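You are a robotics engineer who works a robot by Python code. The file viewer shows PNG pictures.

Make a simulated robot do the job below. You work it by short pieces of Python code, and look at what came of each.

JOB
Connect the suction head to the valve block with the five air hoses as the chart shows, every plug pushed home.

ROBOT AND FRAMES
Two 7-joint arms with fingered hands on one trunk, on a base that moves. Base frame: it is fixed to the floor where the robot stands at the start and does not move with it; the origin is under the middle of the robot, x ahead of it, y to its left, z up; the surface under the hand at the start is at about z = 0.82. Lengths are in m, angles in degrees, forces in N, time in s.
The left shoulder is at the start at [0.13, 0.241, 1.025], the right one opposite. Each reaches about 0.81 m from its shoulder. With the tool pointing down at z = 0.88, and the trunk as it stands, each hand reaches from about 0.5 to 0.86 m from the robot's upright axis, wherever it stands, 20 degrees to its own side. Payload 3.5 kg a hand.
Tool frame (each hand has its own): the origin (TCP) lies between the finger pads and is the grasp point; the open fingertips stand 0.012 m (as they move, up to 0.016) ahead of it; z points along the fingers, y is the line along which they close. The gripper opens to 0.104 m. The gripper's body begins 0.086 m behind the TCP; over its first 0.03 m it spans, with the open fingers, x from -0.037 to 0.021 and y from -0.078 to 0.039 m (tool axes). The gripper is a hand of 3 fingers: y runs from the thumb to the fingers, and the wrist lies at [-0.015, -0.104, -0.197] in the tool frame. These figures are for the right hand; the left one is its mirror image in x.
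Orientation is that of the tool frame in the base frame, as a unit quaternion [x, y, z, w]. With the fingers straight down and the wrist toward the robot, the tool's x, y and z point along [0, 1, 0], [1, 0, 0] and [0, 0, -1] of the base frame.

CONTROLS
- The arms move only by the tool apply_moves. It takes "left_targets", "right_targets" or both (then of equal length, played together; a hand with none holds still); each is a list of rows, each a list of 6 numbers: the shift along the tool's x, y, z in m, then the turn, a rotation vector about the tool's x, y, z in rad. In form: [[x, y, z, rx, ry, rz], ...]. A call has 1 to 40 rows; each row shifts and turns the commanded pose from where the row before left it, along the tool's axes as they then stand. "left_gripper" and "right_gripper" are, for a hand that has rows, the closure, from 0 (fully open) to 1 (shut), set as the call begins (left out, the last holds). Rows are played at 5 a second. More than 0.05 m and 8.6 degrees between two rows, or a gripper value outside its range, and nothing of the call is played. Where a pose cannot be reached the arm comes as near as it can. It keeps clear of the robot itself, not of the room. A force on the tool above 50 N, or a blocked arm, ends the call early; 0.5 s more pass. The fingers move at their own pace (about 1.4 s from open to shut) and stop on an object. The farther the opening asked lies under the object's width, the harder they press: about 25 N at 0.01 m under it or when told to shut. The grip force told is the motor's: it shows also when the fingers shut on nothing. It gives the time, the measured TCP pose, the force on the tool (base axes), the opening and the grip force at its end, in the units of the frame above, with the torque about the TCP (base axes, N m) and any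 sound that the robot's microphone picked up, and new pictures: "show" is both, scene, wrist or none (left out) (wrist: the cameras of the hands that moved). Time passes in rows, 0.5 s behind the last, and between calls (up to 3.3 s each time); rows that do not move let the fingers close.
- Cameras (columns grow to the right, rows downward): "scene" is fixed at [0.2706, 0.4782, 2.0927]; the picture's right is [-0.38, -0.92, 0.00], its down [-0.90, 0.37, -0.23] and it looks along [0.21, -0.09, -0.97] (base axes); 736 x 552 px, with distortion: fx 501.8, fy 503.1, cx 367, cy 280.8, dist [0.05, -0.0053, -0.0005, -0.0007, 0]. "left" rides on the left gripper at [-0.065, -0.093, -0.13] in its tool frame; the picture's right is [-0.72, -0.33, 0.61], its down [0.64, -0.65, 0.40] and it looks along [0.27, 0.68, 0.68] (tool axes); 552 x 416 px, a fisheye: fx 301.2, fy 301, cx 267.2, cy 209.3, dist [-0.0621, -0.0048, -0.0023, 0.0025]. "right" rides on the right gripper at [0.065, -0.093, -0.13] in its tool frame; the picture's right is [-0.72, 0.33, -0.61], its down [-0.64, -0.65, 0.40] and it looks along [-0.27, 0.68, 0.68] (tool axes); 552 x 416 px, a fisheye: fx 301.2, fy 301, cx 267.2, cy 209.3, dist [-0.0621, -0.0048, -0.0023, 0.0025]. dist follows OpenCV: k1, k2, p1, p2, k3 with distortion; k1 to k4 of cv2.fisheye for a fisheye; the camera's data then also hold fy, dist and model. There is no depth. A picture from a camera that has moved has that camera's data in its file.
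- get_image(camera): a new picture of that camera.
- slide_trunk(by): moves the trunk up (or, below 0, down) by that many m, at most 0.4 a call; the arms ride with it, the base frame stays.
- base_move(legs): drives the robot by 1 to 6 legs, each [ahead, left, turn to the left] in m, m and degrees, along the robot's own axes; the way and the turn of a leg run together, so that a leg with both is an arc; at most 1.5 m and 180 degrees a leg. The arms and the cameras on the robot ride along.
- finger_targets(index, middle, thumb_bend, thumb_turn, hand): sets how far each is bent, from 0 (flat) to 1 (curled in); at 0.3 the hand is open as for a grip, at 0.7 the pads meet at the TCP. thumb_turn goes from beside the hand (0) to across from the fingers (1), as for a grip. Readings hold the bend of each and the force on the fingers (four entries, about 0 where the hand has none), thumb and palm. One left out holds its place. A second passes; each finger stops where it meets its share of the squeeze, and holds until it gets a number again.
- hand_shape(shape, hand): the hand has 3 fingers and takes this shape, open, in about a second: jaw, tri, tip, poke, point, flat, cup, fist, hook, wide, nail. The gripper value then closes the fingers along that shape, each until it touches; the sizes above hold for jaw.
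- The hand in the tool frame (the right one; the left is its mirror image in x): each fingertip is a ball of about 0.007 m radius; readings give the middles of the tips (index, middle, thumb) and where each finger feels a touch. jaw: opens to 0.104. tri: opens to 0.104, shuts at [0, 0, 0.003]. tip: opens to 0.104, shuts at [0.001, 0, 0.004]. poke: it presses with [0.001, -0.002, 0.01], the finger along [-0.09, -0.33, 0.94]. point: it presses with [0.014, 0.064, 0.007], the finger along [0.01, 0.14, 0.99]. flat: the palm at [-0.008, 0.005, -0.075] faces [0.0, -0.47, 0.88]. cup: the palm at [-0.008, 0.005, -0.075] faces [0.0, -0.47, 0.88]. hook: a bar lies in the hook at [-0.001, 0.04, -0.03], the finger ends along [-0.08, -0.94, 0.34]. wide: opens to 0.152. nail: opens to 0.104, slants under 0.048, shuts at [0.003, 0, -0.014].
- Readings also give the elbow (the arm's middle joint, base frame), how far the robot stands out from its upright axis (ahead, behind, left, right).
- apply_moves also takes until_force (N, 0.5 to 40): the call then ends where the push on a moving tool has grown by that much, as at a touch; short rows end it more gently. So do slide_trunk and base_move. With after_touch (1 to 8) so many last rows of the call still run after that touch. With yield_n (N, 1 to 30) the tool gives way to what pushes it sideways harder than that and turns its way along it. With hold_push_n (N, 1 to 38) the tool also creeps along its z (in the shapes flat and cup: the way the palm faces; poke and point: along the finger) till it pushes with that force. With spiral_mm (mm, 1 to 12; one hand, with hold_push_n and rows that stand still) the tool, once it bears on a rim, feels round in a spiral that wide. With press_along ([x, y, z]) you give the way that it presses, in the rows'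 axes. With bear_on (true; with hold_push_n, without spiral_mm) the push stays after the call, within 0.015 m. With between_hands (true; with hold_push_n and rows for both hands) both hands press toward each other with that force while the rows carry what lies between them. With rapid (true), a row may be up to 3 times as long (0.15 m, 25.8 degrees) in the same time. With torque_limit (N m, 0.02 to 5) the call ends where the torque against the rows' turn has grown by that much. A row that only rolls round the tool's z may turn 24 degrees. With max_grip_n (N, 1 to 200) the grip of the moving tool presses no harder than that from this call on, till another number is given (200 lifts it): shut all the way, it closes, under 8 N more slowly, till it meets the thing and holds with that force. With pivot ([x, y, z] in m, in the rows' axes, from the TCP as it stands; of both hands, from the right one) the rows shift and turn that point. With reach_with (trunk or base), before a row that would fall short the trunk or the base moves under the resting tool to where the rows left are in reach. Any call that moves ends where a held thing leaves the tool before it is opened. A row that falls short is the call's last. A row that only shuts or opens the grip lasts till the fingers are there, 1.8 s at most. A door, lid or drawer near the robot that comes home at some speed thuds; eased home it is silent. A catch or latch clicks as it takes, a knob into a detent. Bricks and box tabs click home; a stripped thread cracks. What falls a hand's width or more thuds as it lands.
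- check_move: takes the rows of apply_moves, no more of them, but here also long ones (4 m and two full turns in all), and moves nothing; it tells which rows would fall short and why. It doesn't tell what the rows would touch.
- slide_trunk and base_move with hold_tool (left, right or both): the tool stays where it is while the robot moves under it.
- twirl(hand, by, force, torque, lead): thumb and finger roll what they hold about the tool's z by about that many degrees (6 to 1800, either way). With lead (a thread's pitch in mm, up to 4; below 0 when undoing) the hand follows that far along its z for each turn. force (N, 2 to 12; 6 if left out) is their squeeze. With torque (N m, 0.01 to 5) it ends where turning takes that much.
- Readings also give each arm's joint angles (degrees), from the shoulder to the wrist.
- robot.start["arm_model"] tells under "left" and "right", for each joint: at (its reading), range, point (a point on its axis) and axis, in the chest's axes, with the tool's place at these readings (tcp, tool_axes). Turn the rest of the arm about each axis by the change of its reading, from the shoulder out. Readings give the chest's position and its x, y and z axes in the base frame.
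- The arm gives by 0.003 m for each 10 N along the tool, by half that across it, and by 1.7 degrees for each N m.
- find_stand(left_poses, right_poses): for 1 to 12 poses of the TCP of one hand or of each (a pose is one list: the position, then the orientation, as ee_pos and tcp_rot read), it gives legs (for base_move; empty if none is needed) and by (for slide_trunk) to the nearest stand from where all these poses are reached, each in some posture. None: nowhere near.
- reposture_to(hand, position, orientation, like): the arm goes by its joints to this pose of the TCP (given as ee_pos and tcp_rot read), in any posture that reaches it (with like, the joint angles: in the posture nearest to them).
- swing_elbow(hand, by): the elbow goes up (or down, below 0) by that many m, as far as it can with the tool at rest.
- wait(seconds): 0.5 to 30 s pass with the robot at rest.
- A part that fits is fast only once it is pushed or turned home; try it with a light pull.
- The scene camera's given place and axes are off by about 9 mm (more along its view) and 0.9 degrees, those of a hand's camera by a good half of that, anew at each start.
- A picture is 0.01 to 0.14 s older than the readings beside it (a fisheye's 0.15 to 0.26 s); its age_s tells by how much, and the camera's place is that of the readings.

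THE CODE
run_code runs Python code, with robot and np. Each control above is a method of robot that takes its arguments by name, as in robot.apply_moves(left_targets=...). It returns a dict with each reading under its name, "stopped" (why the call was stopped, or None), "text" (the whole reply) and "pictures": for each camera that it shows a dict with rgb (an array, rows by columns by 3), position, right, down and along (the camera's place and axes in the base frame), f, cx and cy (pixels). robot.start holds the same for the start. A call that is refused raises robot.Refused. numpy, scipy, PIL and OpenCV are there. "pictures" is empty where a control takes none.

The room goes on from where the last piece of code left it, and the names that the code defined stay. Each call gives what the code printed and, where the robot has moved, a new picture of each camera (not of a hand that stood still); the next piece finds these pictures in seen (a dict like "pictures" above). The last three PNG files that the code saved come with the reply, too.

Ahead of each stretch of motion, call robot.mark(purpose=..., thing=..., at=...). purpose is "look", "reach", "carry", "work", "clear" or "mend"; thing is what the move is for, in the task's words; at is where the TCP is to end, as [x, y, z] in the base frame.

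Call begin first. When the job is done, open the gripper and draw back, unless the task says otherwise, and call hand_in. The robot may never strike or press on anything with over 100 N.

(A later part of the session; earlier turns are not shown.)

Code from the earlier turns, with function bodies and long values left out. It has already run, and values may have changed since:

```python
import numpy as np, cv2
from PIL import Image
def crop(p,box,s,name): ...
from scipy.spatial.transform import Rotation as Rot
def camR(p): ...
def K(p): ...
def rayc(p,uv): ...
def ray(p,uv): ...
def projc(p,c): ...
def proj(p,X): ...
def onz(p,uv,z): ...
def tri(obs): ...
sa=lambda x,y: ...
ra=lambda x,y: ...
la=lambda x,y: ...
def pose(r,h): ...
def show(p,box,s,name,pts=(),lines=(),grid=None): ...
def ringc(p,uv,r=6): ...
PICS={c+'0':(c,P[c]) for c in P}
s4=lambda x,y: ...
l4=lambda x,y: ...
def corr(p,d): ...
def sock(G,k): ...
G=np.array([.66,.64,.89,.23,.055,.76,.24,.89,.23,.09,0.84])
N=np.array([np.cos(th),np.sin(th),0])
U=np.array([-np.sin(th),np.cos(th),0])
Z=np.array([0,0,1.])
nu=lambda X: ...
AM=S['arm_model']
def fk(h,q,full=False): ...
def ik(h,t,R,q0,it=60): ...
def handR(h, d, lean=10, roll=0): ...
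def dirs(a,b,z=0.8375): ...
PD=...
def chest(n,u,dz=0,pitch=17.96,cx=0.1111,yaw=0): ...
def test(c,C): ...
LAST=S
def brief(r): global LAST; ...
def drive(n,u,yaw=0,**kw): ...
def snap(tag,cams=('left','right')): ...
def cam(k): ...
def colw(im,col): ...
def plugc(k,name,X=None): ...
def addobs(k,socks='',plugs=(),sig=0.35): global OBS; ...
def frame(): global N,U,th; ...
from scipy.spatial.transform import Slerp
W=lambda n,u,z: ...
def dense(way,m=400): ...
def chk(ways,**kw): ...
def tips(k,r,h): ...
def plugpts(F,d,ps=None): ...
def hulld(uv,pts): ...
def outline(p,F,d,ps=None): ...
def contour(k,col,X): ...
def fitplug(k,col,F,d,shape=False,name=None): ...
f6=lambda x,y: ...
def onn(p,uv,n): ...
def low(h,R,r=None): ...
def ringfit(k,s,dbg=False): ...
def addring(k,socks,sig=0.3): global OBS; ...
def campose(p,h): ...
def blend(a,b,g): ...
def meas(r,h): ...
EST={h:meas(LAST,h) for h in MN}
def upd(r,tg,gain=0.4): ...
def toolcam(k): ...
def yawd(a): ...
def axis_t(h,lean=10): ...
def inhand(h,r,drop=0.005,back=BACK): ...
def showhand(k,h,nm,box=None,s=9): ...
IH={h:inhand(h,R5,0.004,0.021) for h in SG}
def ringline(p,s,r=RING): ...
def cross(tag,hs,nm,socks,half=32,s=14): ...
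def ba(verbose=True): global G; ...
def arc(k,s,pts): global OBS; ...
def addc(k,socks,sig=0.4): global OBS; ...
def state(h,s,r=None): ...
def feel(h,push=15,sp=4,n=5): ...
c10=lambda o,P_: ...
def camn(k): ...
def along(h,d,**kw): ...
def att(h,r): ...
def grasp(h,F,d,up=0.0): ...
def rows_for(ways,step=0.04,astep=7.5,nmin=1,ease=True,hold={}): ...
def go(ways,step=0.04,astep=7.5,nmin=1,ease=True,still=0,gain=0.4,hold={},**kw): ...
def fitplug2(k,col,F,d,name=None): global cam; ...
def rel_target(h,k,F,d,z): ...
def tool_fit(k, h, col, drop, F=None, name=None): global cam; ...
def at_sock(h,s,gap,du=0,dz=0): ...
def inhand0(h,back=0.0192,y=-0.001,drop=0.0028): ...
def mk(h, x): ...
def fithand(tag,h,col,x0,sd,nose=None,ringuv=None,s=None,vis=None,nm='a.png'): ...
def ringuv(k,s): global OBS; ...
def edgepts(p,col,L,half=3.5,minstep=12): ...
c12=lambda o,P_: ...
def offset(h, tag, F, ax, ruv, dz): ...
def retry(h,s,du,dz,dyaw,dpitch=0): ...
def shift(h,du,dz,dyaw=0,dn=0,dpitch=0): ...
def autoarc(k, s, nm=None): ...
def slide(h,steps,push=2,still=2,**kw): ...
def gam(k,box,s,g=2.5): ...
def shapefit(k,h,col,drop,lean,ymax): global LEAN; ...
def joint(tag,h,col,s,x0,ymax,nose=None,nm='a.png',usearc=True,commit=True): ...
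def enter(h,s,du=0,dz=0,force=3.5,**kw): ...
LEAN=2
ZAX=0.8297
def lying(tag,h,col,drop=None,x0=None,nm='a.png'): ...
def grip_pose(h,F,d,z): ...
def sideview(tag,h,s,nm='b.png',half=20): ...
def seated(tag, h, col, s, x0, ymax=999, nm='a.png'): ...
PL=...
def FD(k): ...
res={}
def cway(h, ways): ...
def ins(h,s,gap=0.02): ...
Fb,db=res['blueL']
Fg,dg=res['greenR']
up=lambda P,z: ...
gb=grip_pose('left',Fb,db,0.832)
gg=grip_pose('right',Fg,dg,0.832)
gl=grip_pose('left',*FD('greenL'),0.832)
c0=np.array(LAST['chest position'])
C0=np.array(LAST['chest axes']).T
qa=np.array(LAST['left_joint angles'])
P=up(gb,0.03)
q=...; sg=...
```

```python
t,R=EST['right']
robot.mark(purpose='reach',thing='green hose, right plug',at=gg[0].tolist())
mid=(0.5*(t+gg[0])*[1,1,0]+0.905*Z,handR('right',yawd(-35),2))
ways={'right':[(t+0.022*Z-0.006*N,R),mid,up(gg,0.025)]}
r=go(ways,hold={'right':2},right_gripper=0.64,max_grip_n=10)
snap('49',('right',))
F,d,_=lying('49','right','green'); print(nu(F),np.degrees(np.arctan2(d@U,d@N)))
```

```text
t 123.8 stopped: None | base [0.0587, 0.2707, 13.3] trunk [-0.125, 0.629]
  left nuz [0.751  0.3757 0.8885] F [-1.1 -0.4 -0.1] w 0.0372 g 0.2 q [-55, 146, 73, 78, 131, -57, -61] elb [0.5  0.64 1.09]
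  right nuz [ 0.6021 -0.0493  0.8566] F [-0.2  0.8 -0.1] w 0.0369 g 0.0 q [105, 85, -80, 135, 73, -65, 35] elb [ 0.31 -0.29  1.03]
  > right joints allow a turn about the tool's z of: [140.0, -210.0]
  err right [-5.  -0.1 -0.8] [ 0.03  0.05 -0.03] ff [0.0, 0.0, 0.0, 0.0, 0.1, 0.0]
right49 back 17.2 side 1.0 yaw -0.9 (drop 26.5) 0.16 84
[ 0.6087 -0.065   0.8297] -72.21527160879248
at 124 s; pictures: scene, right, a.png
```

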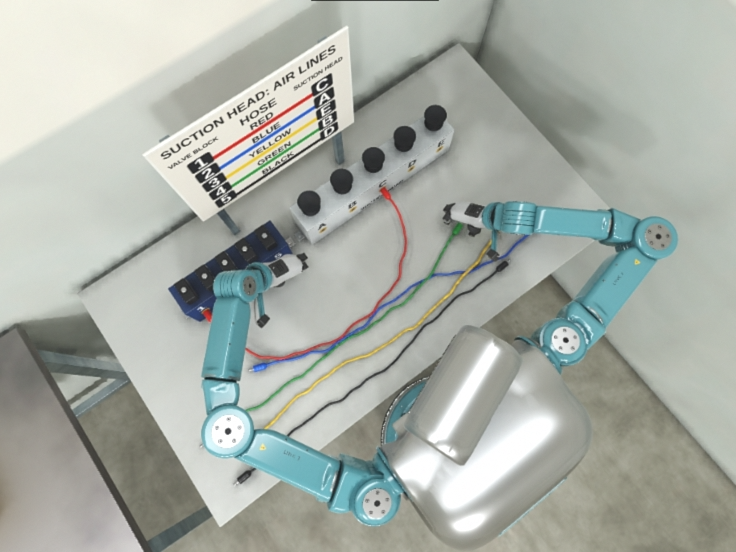

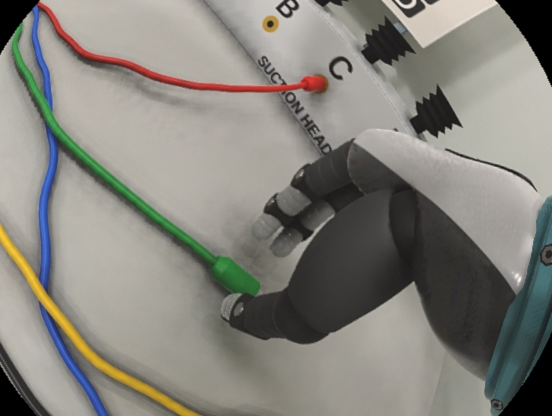

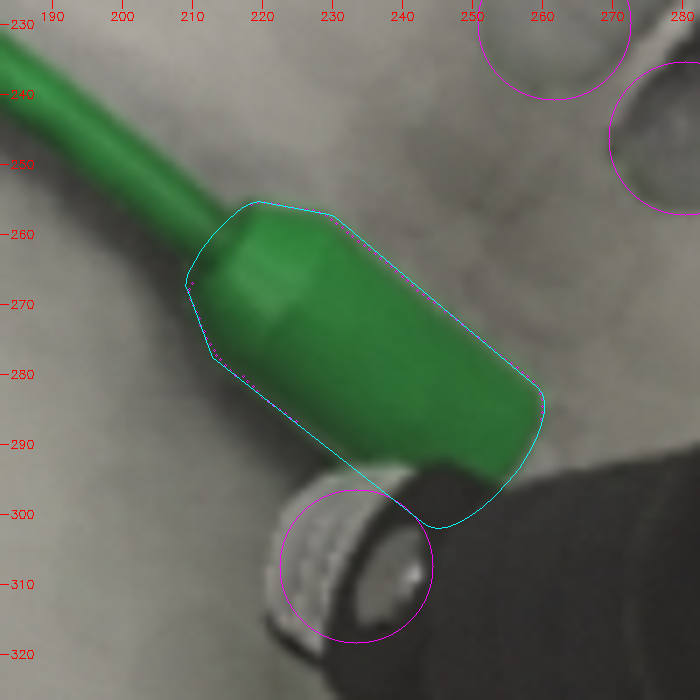

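```python
def descend(h,F,d,col,tag):
    P=grip_pose(h,F,d,0.8312)
    r=go({h:[up(P,0.008),P]},step=0.006,ease=False,until_force=3)
    snap(tag,(h,)); F2,d2,_=lying(tag,h,col); print(nu(F2),np.degrees(np.arctan2(d2@U,d2@N)).round(1),r[h+'_fingertips'],r[h+'_finger forces'])
    return F2,d2
F,d=descend('right',F,d,'green','50')
```

```text
t 125.1 stopped: None | base [0.0587, 0.2707, 13.3] trunk [-0.125, 0.629]
  left nuz [0.751  0.3756 0.8887] F [-0.4  0.2 -1.1] w 0.0372 g 0.0 q [-55, 146, 73, 78, 131, -57, -61] elb [0.5  0.64 1.09]
  right nuz [ 0.6052 -0.0486  0.8325] F [ 0.2 -0.6  1.7] w 0.0369 g 0.1 q [102, 85, -82, 135, 68, -62, 37] elb [ 0.31 -0.28  1.02]
  > right joints allow a turn about the tool's z of: [120.0, -210.0]
  err right [1.2 0.1 1.2] [-0.01 -0.08  0.52] ff [2.0, 0.1, 0.0, 0.1, 0.1, 0.0]
right50 back 16.0 side -1.9 yaw -0.1 (drop 2.0) 0.37 107
[ 0.6081 -0.0644  0.8297] -72.1 [[0.0056, 0.0263, 0.0039], [-0.0107, 0.0261, 0.004], [0.0008, -0.027, 0.0039]] [2.0, 0.1, 0.0, 0.1, 0.1, 0.0]
at 125 s; pictures: scene, right, a.png
```

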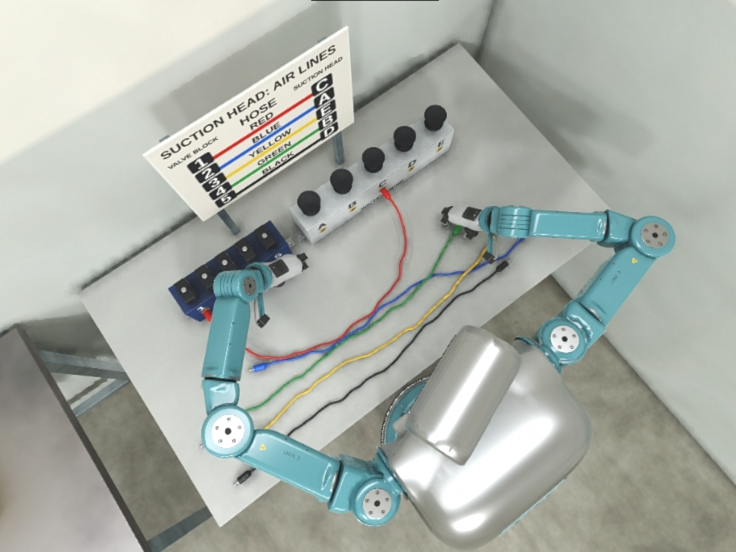

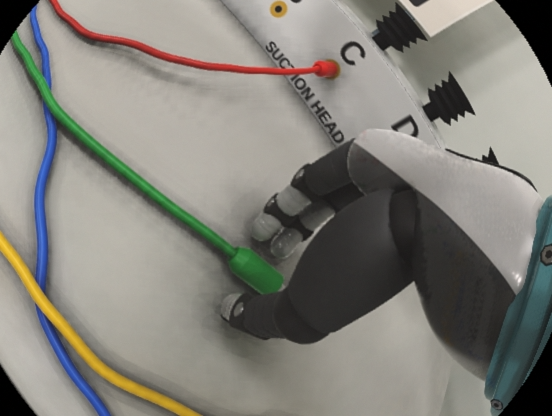

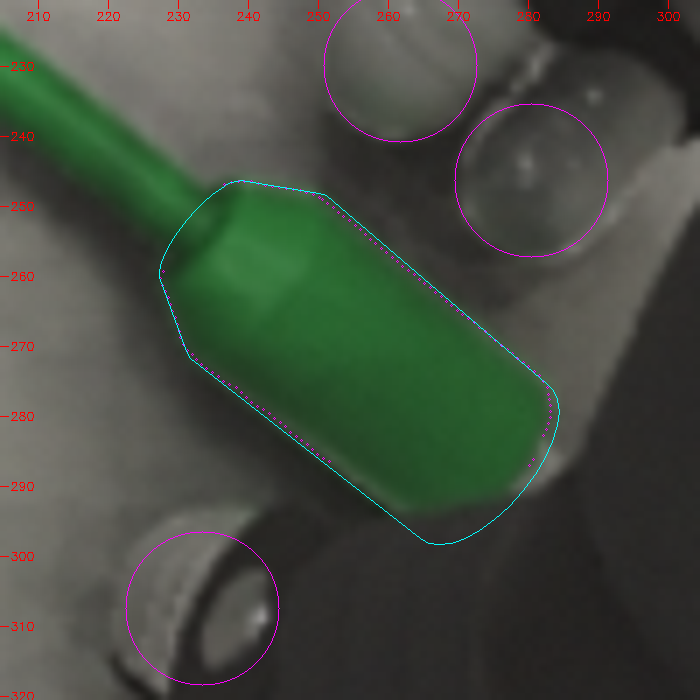

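```python
def close(h,n=5):
    r=brief(robot.apply_moves(**{h+'_targets':[[0.]*6]*n,h+'_gripper':1},max_grip_n=10)); print(r[h+'_fingertips'],r[h+'_finger forces']); return r
X0={'right':[0.0168,-0.0015,0.003,0,0],'left':[0.0168,-0.001,0.003,0,0]}
def carryway(h,s,zmid=0.895,gap=0.020,du=0):
    t,R=EST[h]; E=at_sock(h,s,gap,du); E2=at_sock(h,s,gap+0.022,du,0.006)
    Rm=Slerp([0,1],Rot.from_matrix([R,E[1]]))([0.12,0.55]).as_matrix()
    m=0.5*(t+E2[0]); m[2]=zmid
    a=t+0.12*(E2[0]-t); a[2]=t[2]+0.035
    return [(t+0.008*Z,R),(a,Rm[0]),(m,Rm[1]),E2,E]
r=close('right')
IH['right']=mk('right',X0['right'])
if r['right_grasp_force']>6 and r['right_width']>0.008:
    ways={'right':carryway('right','B',du=0.002)}
    robot.mark(purpose='carry',thing='green plug to suction head port B',at=ways['right'][-1][0].tolist())
    r=go(ways,step=0.03,astep=6,hold={'right':1},still=1)
    snap('51'); print(r['right_fingertips'])
    xr=joint('51','right','green','B',X0['right'],273)
    sideview('51','right','B',half=26)
```

```text
t 127.5 stopped: None | base [0.0587, 0.2707, 13.3] trunk [-0.125, 0.629]
  left nuz [0.751  0.3756 0.8886] F [-0.1  0.5  0.3] w 0.0372 g 0.1 q [-55, 146, 73, 78, 131, -57, -61] elb [0.5  0.64 1.09]
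  right nuz [ 0.6046 -0.0485  0.8324] F [-0.6 -0.3  0.4] w 0.0119 g 9.8 q [102, 85, -82, 135, 68, -62, 37] elb [ 0.31 -0.28  1.02]
  > right joints allow a turn about the tool's z of: [120.0, -210.0]
[[0.0049, 0.0106, 0.0039], [-0.0118, 0.0105, 0.0037], [-0.0002, -0.0161, 0.003]] [6.2, 3.6, 0.0, 0.1, 9.7, 0.0]
t 131.3 stopped: None | base [0.0587, 0.2707, 13.3] trunk [-0.125, 0.629]
  left nuz [0.7509 0.3755 0.8887] F [ 0.5 -0.  -0.2] w 0.0372 g 0.1 q [-55, 146, 73, 78, 131, -57, -61] elb [0.5  0.64 1.09]
  right nuz [0.7666 0.1469 0.8715] F [ 0.4 -0.5 -0.7] w 0.0119 g 9.9 q [106, 26, -77, 62, 112, -77, -56] elb [ 0.54 -0.09  1.02]
  > right joints allow a turn about the tool's z of: [190.0, -30.0]
  err right [ 1.  -1.  -1.6] [-0.12  0.37 -0.2 ] ff [5.9, 4.0, 0.1, 0.1, 9.8, 0.1]
[[0.0053, 0.0109, 0.0039], [-0.0108, 0.0109, 0.0044], [-0.0002, -0.0161, 0.003]]
no arc
right51 back 18.2 y -2.0 drop 3.3 yaw -0.0 pitch -0.4 dt [0. 0. 0.] n 60 res 0.15
   nose-hole [-3.2  1.1 -0.8] world yaw -0.1, nose up 0.2
left51 B [-0.4  0.9]
ring [187.7742 145.4408]
at 131 s; pictures: scene, right, a.png, b.png
```

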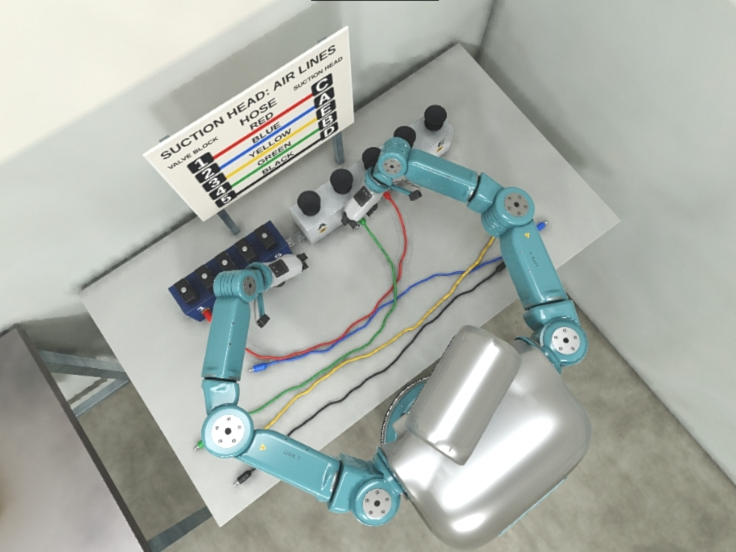

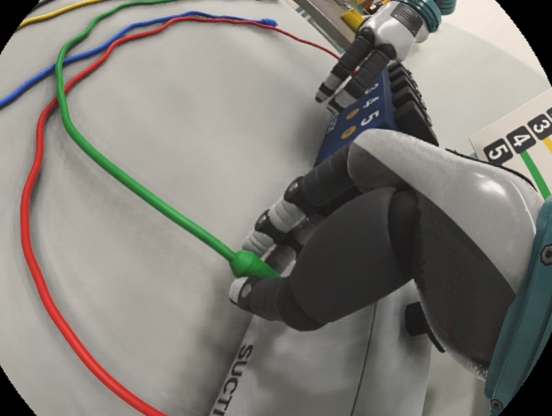

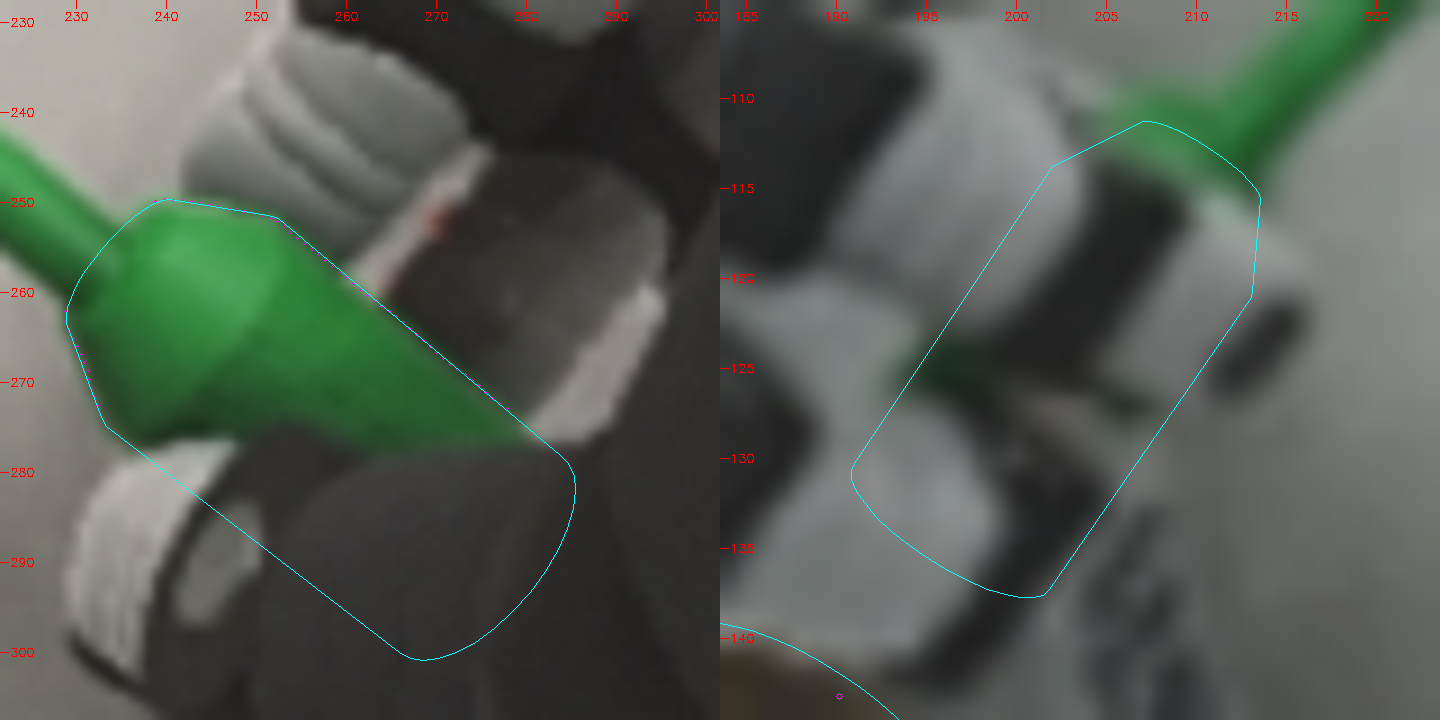

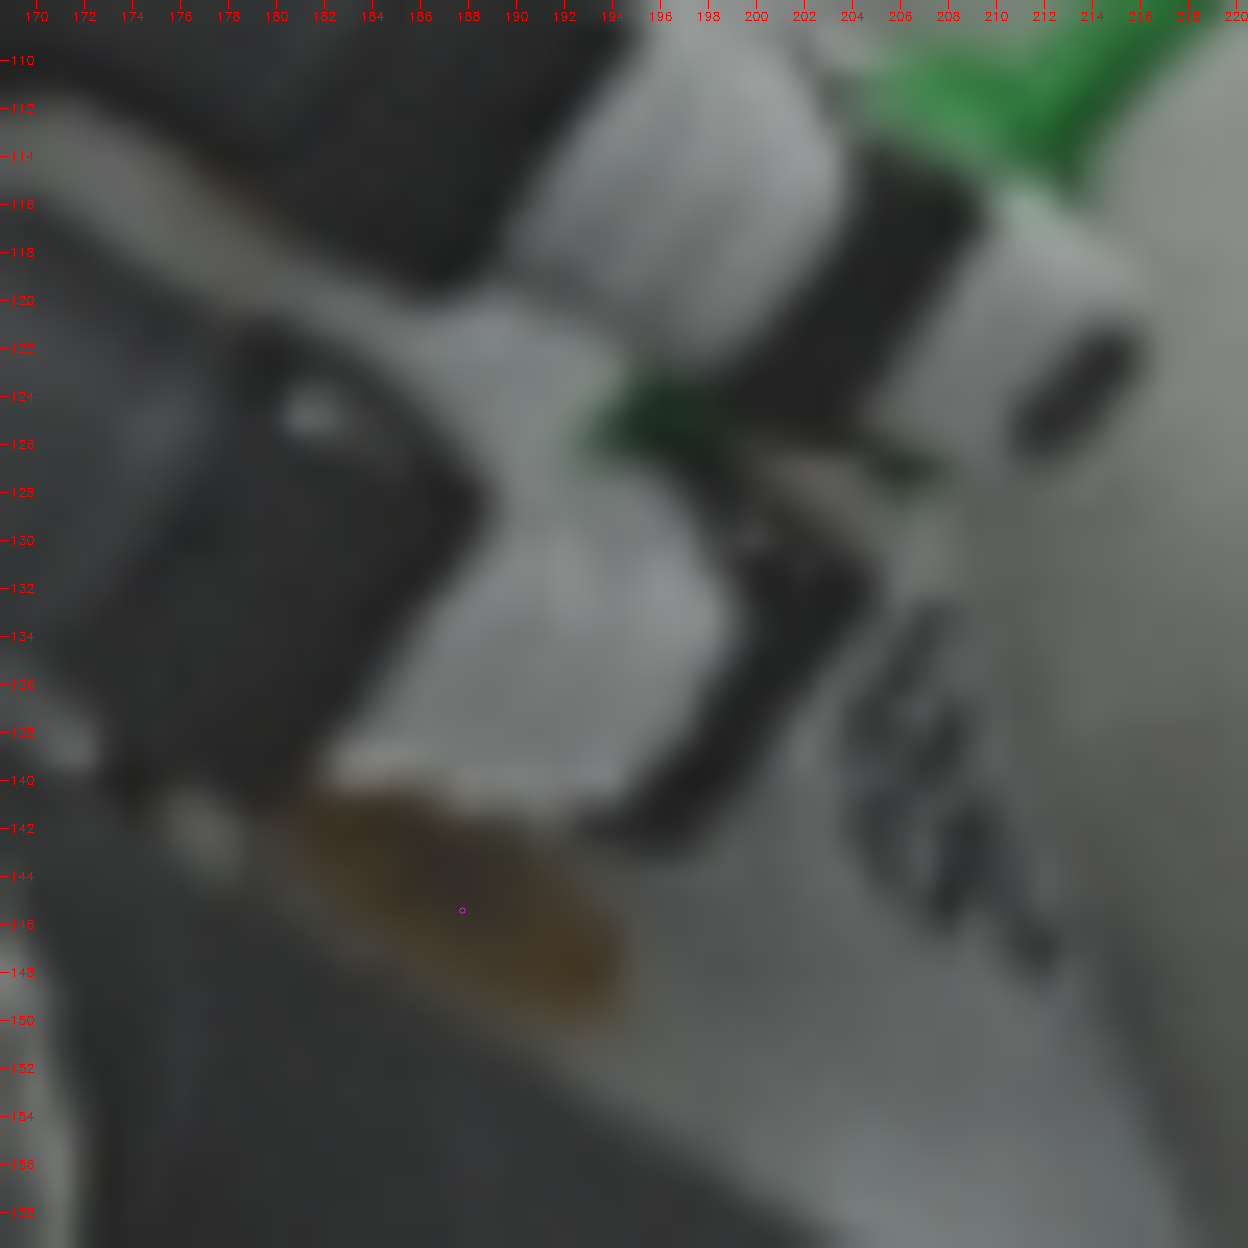

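```python
def feed(h,s,du,dz,depth=0.008,force=3.5):
    robot.mark(purpose='work',thing='plug into port '+s,at=at_sock(h,s,0.015-depth,du,dz)[0].tolist())
    r=go({h:[at_sock(h,s,0.0168,du,dz),at_sock(h,s,0.0155,du,dz),at_sock(h,s,0.015-depth,du,dz)]},step=0.0015,astep=1.5,ease=False,until_force=force)
    state(h,s); return r
r=feed('right','B',0.002,-0.0004)
snap('52'); x=joint('52','right','green','B',xr,274,usearc=False,commit=False)
```

```text
t 133.4 stopped: stopped in row 8 (right hand): the force on the tool changed by as much as was asked; the commanded pose now lies on the row's line, as far along as the tool got | base [0.0587, 0.2707, 13.3] trunk [-0.125, 0.63]
  left nuz [0.751  0.3756 0.8886] F [-0.6 -0.8  0.8] w 0.0372 g 0.0 q [-55, 146, 73, 78, 131, -57, -61] elb [0.5  0.64 1.09]
  right nuz [0.7728 0.1481 0.8736] F [-0.3 -0.   0.7] w 0.0108 g 9.4 q [107, 24, -76, 58, 112, -79, -58] elb [ 0.54 -0.08  1.03]
  > right joints allow a turn about the tool's z of: [190.0, -20.0]
  > stopped in row 8 (right hand): the force on the tool changed by as much as was asked; the commanded pose now lies on the row's line, as far along as the tool got
  est right [0.7735 0.1489 0.8733]
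   right front - socket (mm) [-10.5   2.4   0.4] F [-0.3 -0.   0.7] M [0.01 0.03 0.01] tips [[0.0053, 0.0109, 0.0039], [-0.0114, 0.0101, 0.0043], [0.001, -0.0155, 0.0024]] [6.1, 4.2, 0.0, 0.1, 9.7, 0.0]
right52 back 17.7 y -2.0 drop 3.5 yaw -1.7 pitch -0.5 dt [0. 0. 0.] n 65 res 0.2
   nose-hole [3.9 1.5 0.4] world yaw -1.5, nose up 0.2
at 133 s; pictures: scene, right, a.png
```

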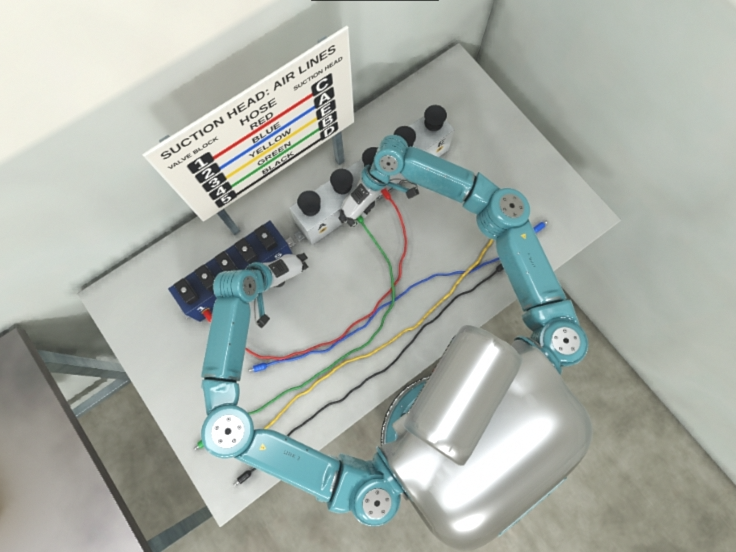

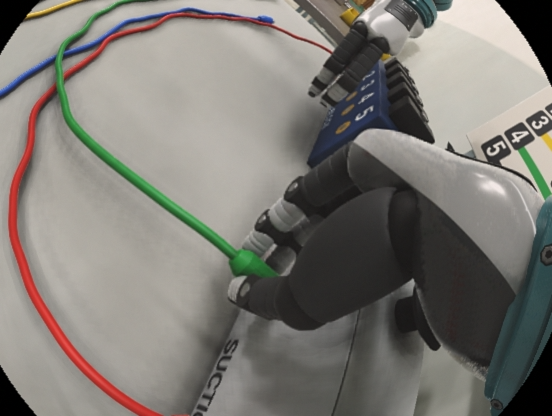

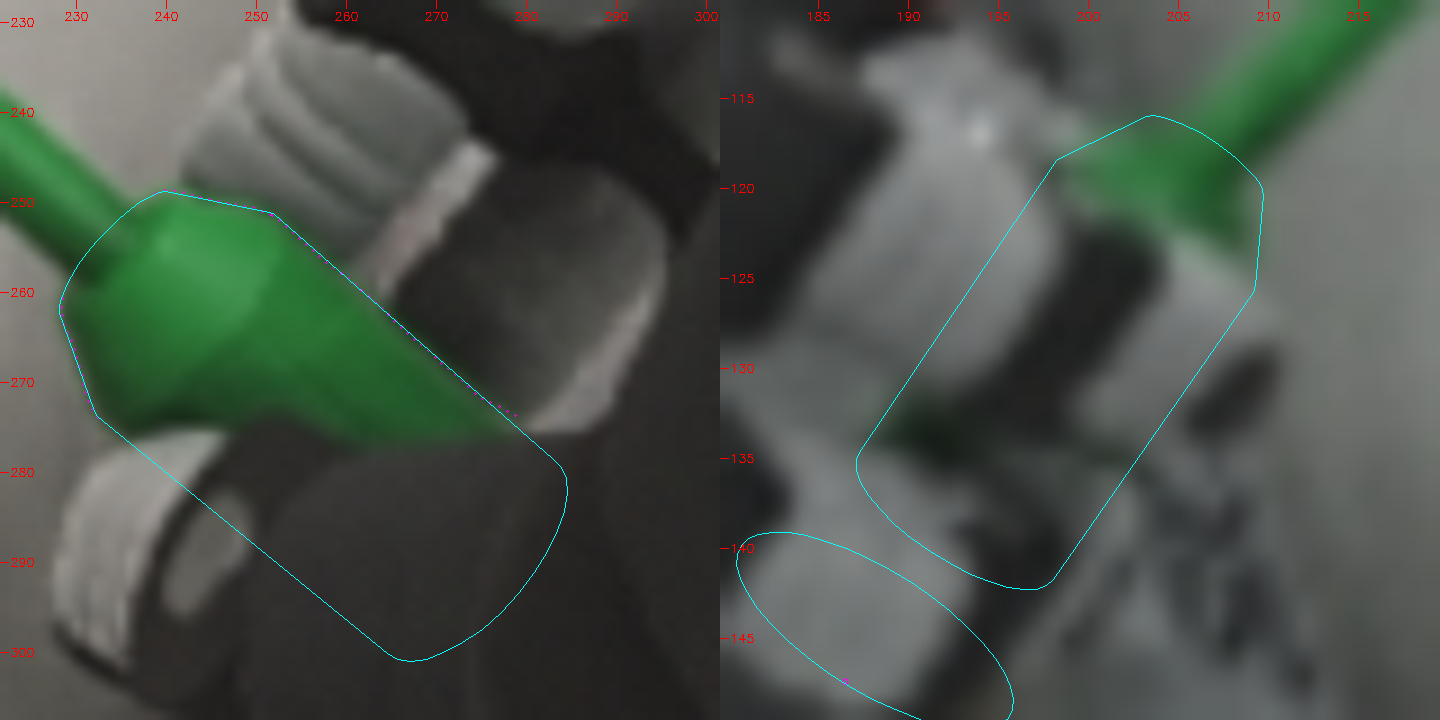

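```python
def deeper(h,s,du,dz,dist=0.010,force=12,grip=18):
    t,R=EST[h]; robot.mark(purpose='work',thing='push plug into port '+s,at=(t+0.005*N).tolist())
    e=du*U+dz*Z
    r=go({h:[(t+e+0.0004*N,R),(t+e+dist*N,R)]},step=0.002,ease=False,until_force=force,hold={h:1},max_grip_n=grip,**{h+'_gripper':1})
    state(h,s); return r
r=deeper('right','B',-0.0008,0)
snap('53'); x=joint('53','right','green','B',x,273,usearc=False,commit=False)
```

```text
t 135.3 stopped: None | base [0.0586, 0.2707, 13.3] trunk [-0.125, 0.63]
  left nuz [0.7493 0.3748 0.8893] F [-0.3  0.1  0.2] w 0.0372 g 0.0 q [-55, 146, 73, 78, 131, -57, -61] elb [0.5  0.64 1.09]
  right nuz [0.779  0.1496 0.8731] F [-10.9   1.1   0. ] w 0.0092 g 18.2 q [107, 22, -76, 53, 112, -80, -60] elb [ 0.54 -0.07  1.03]
  > right joints allow a turn about the tool's z of: [180.0, -20.0]
  err right [-4.4  0.9 -0.1] [0.03 0.32 0.26] ff [11.6, 7.0, 0.1, 0.1, 17.5, 0.0]
   right front - socket (mm) [-4.9  2.6  0.2] F [-10.9   1.1   0. ] M [0.01 0.06 0.01] tips [[0.005, 0.0111, 0.0039], [-0.0114, 0.0101, 0.0043], [0.0018, -0.0149, 0.0037]] [11.6, 7.0, 0.1, 0.1, 17.5, 0.0]
right53 back 16.6 y -1.4 drop 3.5 yaw -1.8 pitch -0.8 dt [0. 0. 0.] n 65 res 0.19
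   nose-hole [8.5 2.2 0.2] world yaw -1.4, nose up 0.2
at 135 s; pictures: scene, right, a.png
```

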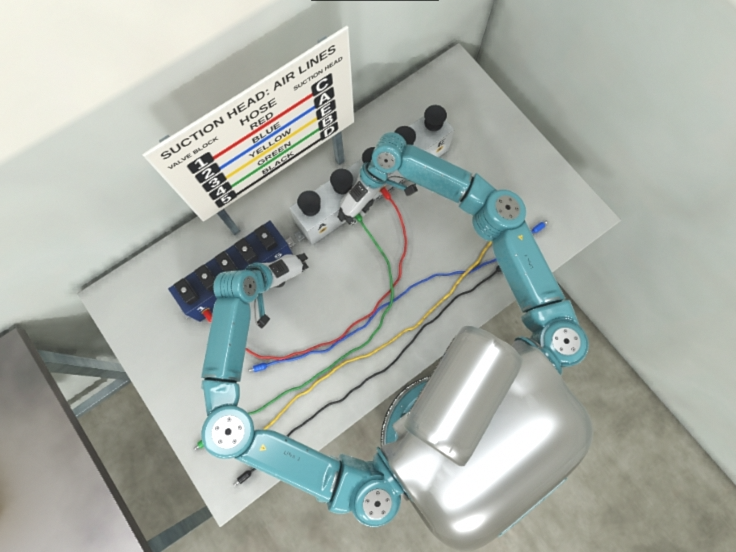

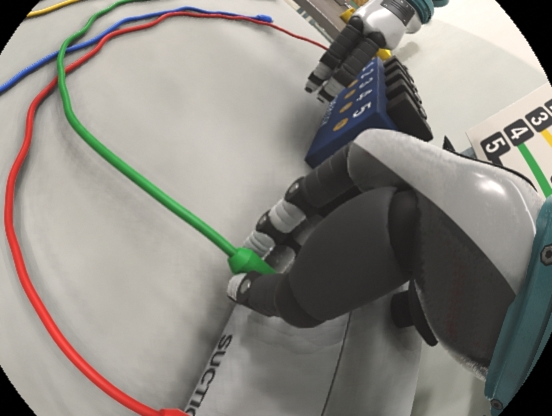

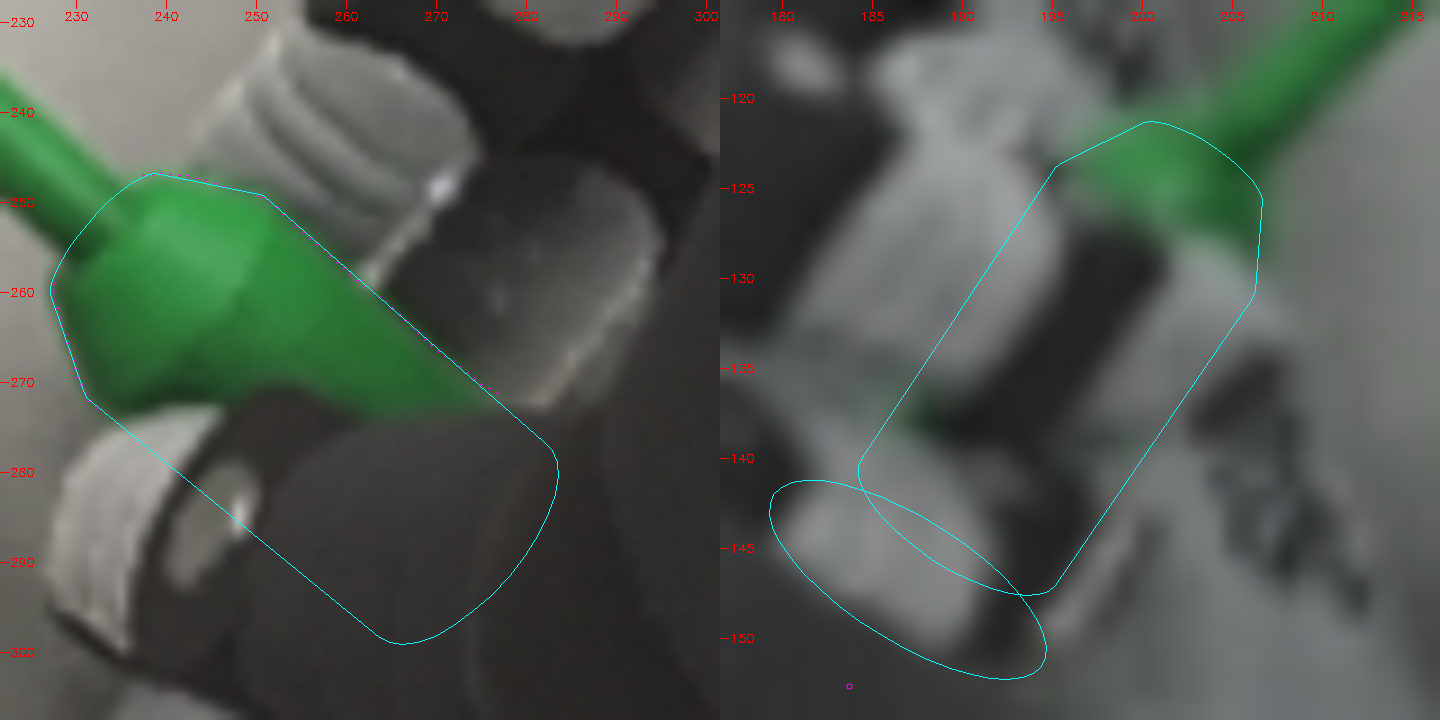

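```python
def cmdpose(h):
    t,R=meas(LAST,h); f=np.array(LAST[h+'_wrist_force']); return t-0.00045*(f@N)*N,R
def regrip(h,s,x,tag,col,du=0,dz=0):
    # x: in-hand fit; slide back so that the TCP is 22 mm behind the front of the body
    t,R=meas(LAST,h); EST[h]=cmdpose(h)
    T=t-(0.022-x[0])*N+du*U+dz*Z
    robot.mark(purpose='work',thing='take the %s plug farther back to press it home'%col,at=T.tolist())
    r=go({h:[(T,handR(h,N,LEAN))]},step=0.0035,ease=False,**{h+'_gripper':0.76},nmin=3)
    snap(tag,(h,)); return seated(tag,h,col,s,[0.022,x[1],x[2],0,0],285 if h=='right' else 270)
def press(h,s,col,du=0,dz=0,dn=0,dist=0.021,force=26):
    t,R=EST[h]; T=t+du*U+dz*Z+dn*N
    robot.mark(purpose='work',thing='press %s plug home in port %s'%(col,s),at=(T+0.006*N).tolist())
    r=go({h:[(T,R)]},step=0.004,ease=False,max_grip_n=200,still=3,**{h+'_gripper':1})
    t,R=EST[h]
    r=go({h:[(t+dist*N,R)]},step=0.003,ease=False,until_force=force); state(h,s); return r
def pull(h,s,col):
    t,R=meas(LAST,h); EST[h]=cmdpose(h)
    robot.mark(purpose='work',thing='light pull on %s plug in port %s'%(col,s),at=(t-0.002*N).tolist())
    r=go({h:[(t-0.0048*N,R)]},step=0.003,ease=False,until_force=14); state(h,s); return r
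x=regrip('right','B',x,'54','green',du=-0.0007)
```

```text
t 136.4 stopped: None | base [0.0587, 0.2707, 13.3] trunk [-0.125, 0.63]
  left nuz [0.7491 0.3756 0.8889] F [-0.4 -0.5  0.7] w 0.0372 g 0.0 q [-55, 146, 73, 78, 131, -57, -61] elb [0.5  0.64 1.09]
  right nuz [0.774  0.1455 0.8731] F [-0.4  0.1 -0.6] w 0.0239 g 0.1 q [106, 25, -76, 59, 111, -78, -57] elb [ 0.54 -0.09  1.02]
  > right joints allow a turn about the tool's z of: [190.0, -30.0]
  err right [ 0.5 -2.7 -0.1] [-0.15 -0.29 -0.51] ff [0.0, 0.1, 0.0, 0.0, 0.0, 0.0]
right54 back 22.1 y -0.5 drop 3.8 yaw 1.0 pitch -0.5 n 68 res 0.07
   front-socket [-6.2  2.5  0. ] world yaw 0.8, nose up 0.6
at 136 s; pictures: scene, right, a.png
```

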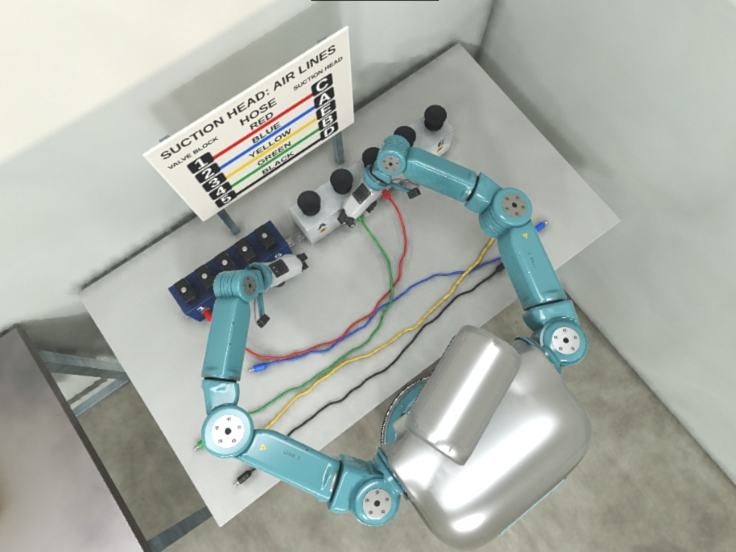

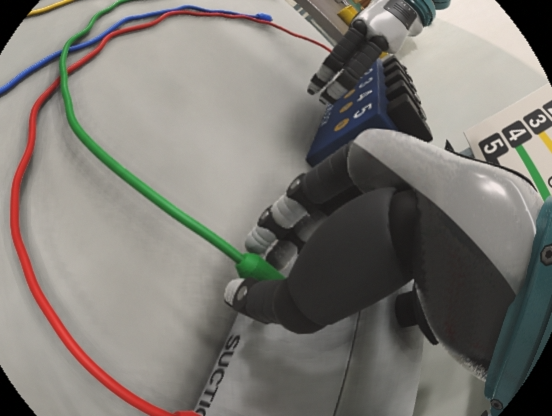

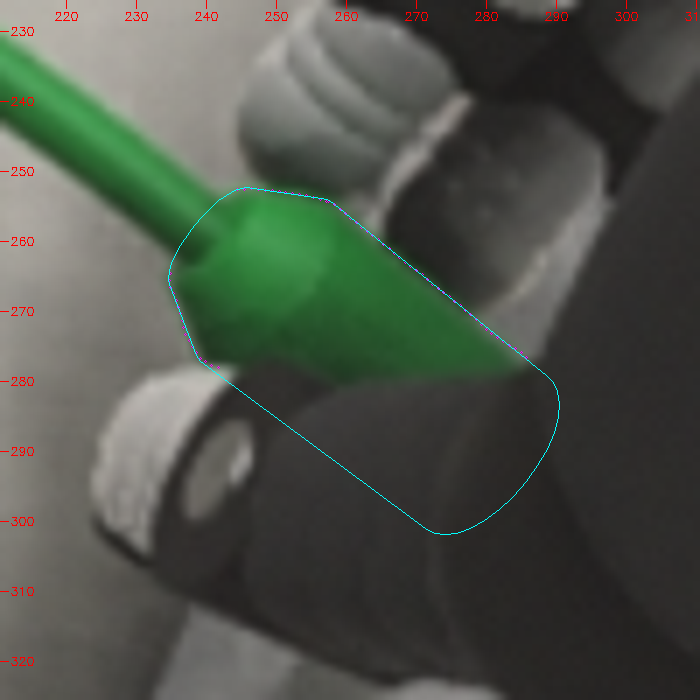

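```python
r=press('right','B','green',du=0.0004,dz=-0.0004)
if 'snap' in r['text']:
    r=pull('right','B','green')
snap('55'); x=seated('55','right','green','B',[0.022,0,0.003,0,0],271)
```

```text
t 137.8 stopped: None | base [0.0587, 0.2707, 13.3] trunk [-0.125, 0.63]
  left nuz [0.749  0.3755 0.8889] F [ 0.3  1.  -0.4] w 0.0372 g 0.0 q [-55, 146, 73, 78, 131, -57, -61] elb [0.5  0.64 1.09]
  right nuz [0.7745 0.1468 0.8723] F [ 0.2 -1.   0. ] w 0.0096 g 25.4 q [106, 25, -76, 60, 111, -78, -57] elb [ 0.54 -0.09  1.02]
  > right joints allow a turn about the tool's z of: [190.0, -20.0]
  err right [-0.2 -1.2 -0.6] [-0.   -0.13 -0.29] ff [12.4, 8.8, 0.0, 0.0, 23.4, 0.0]
t 139.8 stopped: stopped in row 7 (right hand): the force on the tool changed by as much as was asked; the commanded pose now lies on the row's line, as far along as the tool got | base [0.0589, 0.2708, 13.3] trunk [-0.125, 0.63]
  left nuz [0.7493 0.3758 0.889 ] F [ 0.   0.1 -0.3] w 0.0372 g 0.0 q [-55, 146, 73, 78, 131, -57, -61] elb [0.51 0.64 1.09]
  right nuz [0.7771 0.1484 0.8733] F [-9.7 -0.4  0.6] w 0.0096 g 24.8 q [106, 23, -75, 56, 111, -79, -58] elb [ 0.54 -0.08  1.02]
  > right joints allow a turn about the tool's z of: [190.0, -20.0]
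  > stopped in row 7 (right hand): the force on the tool changed by as much as was asked; the commanded pose now lies on the row's line, as far along as the tool got
  est right [0.7768 0.1485 0.8724]
   right front - socket (mm) [-7.2  2.  -0.6] F [-9.7 -0.4  0.6] M [0.01 0.04 0.  ] tips [[0.0087, 0.0101, 0.0041], [-0.0112, 0.0114, 0.0042], [0.003, -0.0129, 0.0024]] [15.6, 9.8, 0.0, 0.0, 24.9, 0.1]
right55 back 20.1 y -0.0 drop 2.7 yaw -1.0 pitch 0.4 n 51 res 0.14
   front-socket [-5.4  3.6 -0.2] world yaw -0.9, nose up -0.6
at 140 s; pictures: scene, right, a.png
```

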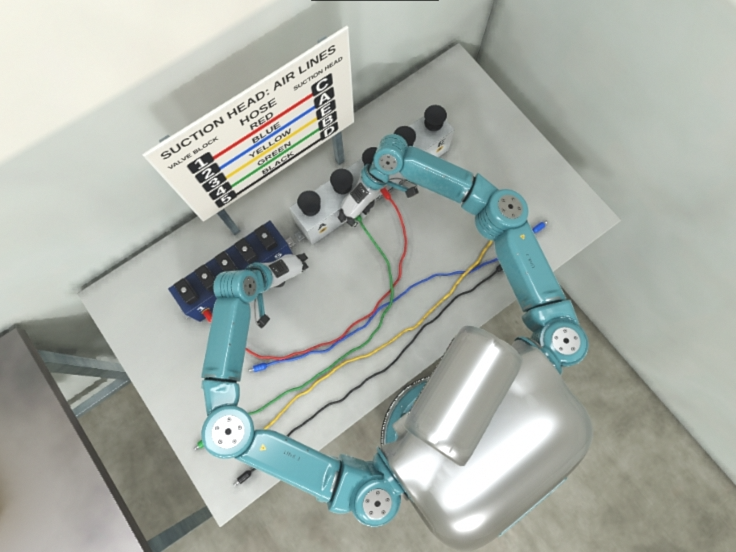

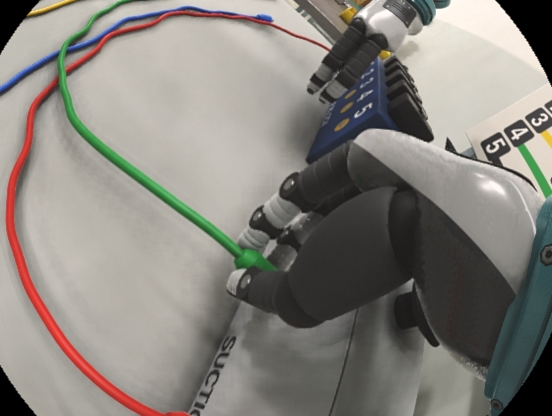

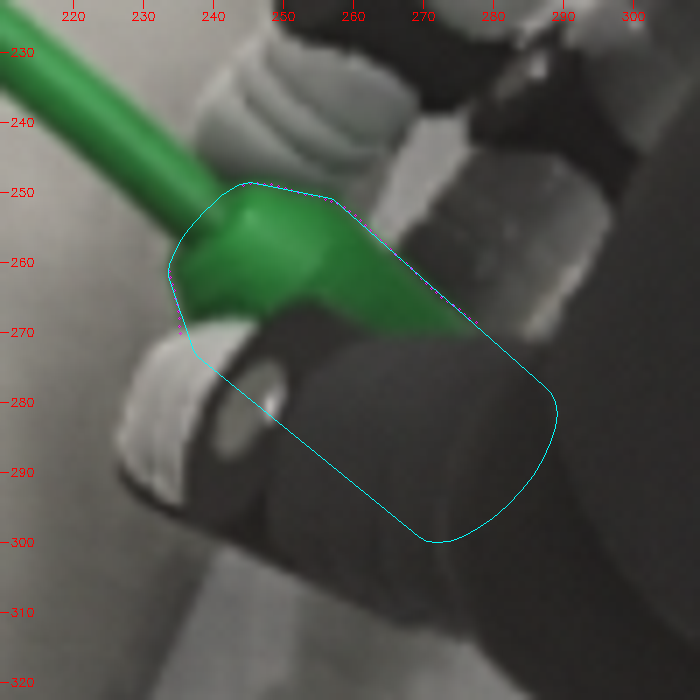

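```python
t,R=EST['right']
r=go({'right':[(t+0.022*N,R)]},step=0.003,ease=False,until_force=24); state('right','B')
snap('56'); x=seated('56','right','green','B',x,270)
```

```text
t 141.6 stopped: stopped in row 6 (right hand): the force on the tool changed by as much as was asked; the commanded pose now lies on the row's line, as far along as the tool got | base [0.0589, 0.2708, 13.3] trunk [-0.125, 0.63]
  left nuz [0.7493 0.3757 0.8891] F [ 0.4 -0.3  0.1] w 0.0372 g 0.2 q [-55, 146, 73, 78, 131, -57, -61] elb [0.51 0.64 1.09]
  right nuz [0.7797 0.149  0.8728] F [-10.   -2.    2.2] w 0.0087 g 25.1 q [106, 22, -74, 54, 111, -80, -60] elb [ 0.54 -0.07  1.02]
  > right joints allow a turn about the tool's z of: [190.0, -20.0]
  > stopped in row 6 (right hand): the force on the tool changed by as much as was asked; the commanded pose now lies on the row's line, as far along as the tool got
  est right [0.7796 0.1482 0.8723]
   right front - socket (mm) [-4.5  1.8 -0.6] F [-10.   -2.    2.2] M [-0.03  0.05  0.07] tips [[0.01, 0.0109, 0.0043], [-0.0112, 0.0114, 0.0042], [0.0045, -0.0131, 0.0016]] [16.6, 9.3, 0.1, 0.0, 25.5, 0.0]
right56 back 18.1 y -0.4 drop 2.5 yaw -1.7 pitch 0.5 n 53 res 0.15
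   front-socket [-4.6  2.9 -0.1] world yaw -1.2, nose up -0.8
at 142 s; pictures: scene, a.png
```

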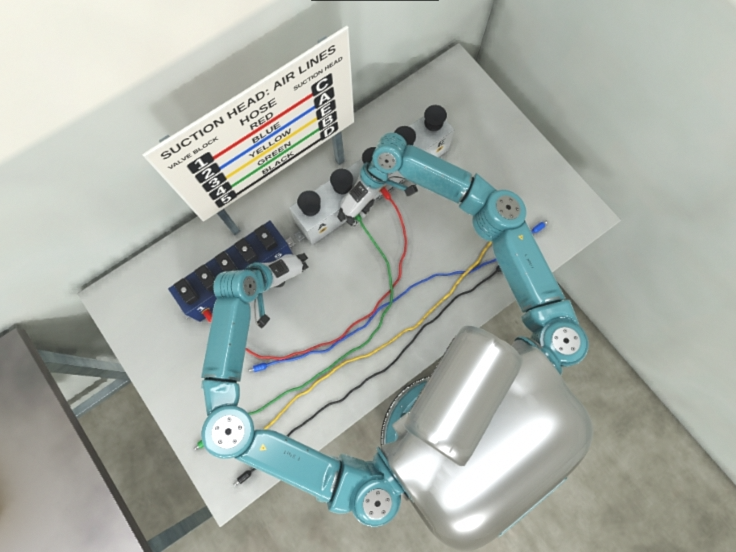

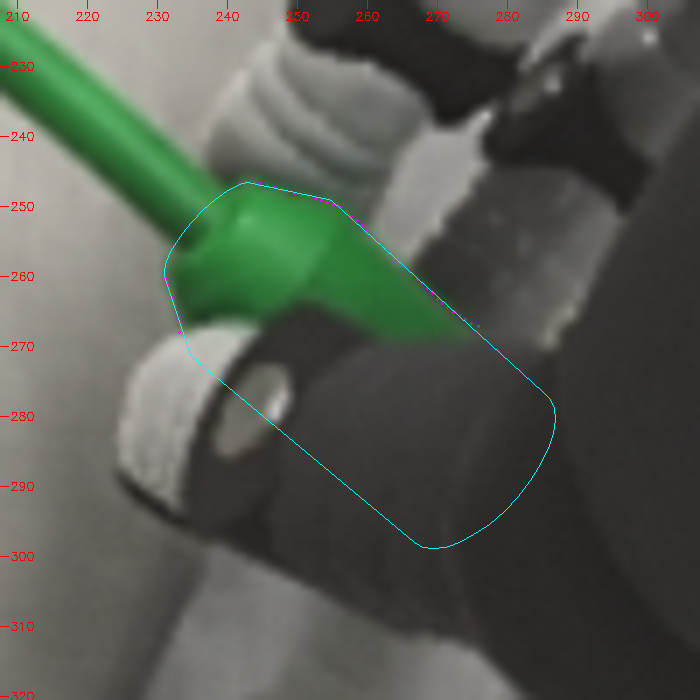

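```python
def regrip(h,s,x,tag,col,du=0,dz=0,back=0.028):
    t,R=meas(LAST,h); EST[h]=cmdpose(h)
    T=t-(back-x[0])*N+du*U+dz*Z
    robot.mark(purpose='work',thing='take the %s plug by its rear cone to press it home'%col,at=T.tolist())
    r=go({h:[(T,handR(h,N,LEAN))]},step=0.004,ease=False,**{h+'_gripper':0.76},nmin=3)
    snap(tag,(h,)); return seated(tag,h,col,s,[back,x[1],x[2],0,0],285 if h=='right' else 270)
x=regrip('right','B',x,'57','green',du=-0.0005,dz=0.0003)
```

```text
t 142.8 stopped: None | base [0.0587, 0.2707, 13.3] trunk [-0.125, 0.63]
  left nuz [0.7497 0.3747 0.8886] F [-0.1  0.6 -1. ] w 0.0372 g 0.1 q [-55, 146, 73, 78, 131, -57, -61] elb [0.5  0.64 1.1 ]
  right nuz [0.7695 0.1473 0.8722] F [-0.1 -0.5  0.2] w 0.0244 g 0.1 q [105, 26, -74, 63, 109, -77, -55] elb [ 0.54 -0.09  1.02]
  > right joints allow a turn about the tool's z of: [190.0, -30.0]
  err right [-0.5 -0.9 -1. ] [ 0.18 -0.53 -0.8 ] ff [0.0, 0.0, 0.0, 0.1, 0.1, 0.1]
right57 back 49.3 y 27.0 drop 39.3 yaw 0.6 pitch -0.0 n 47 res 0.1
   front-socket [ 16.8  30.1 -36.5] world yaw 0.3, nose up 0.3
at 143 s; pictures: scene, right, a.png
```

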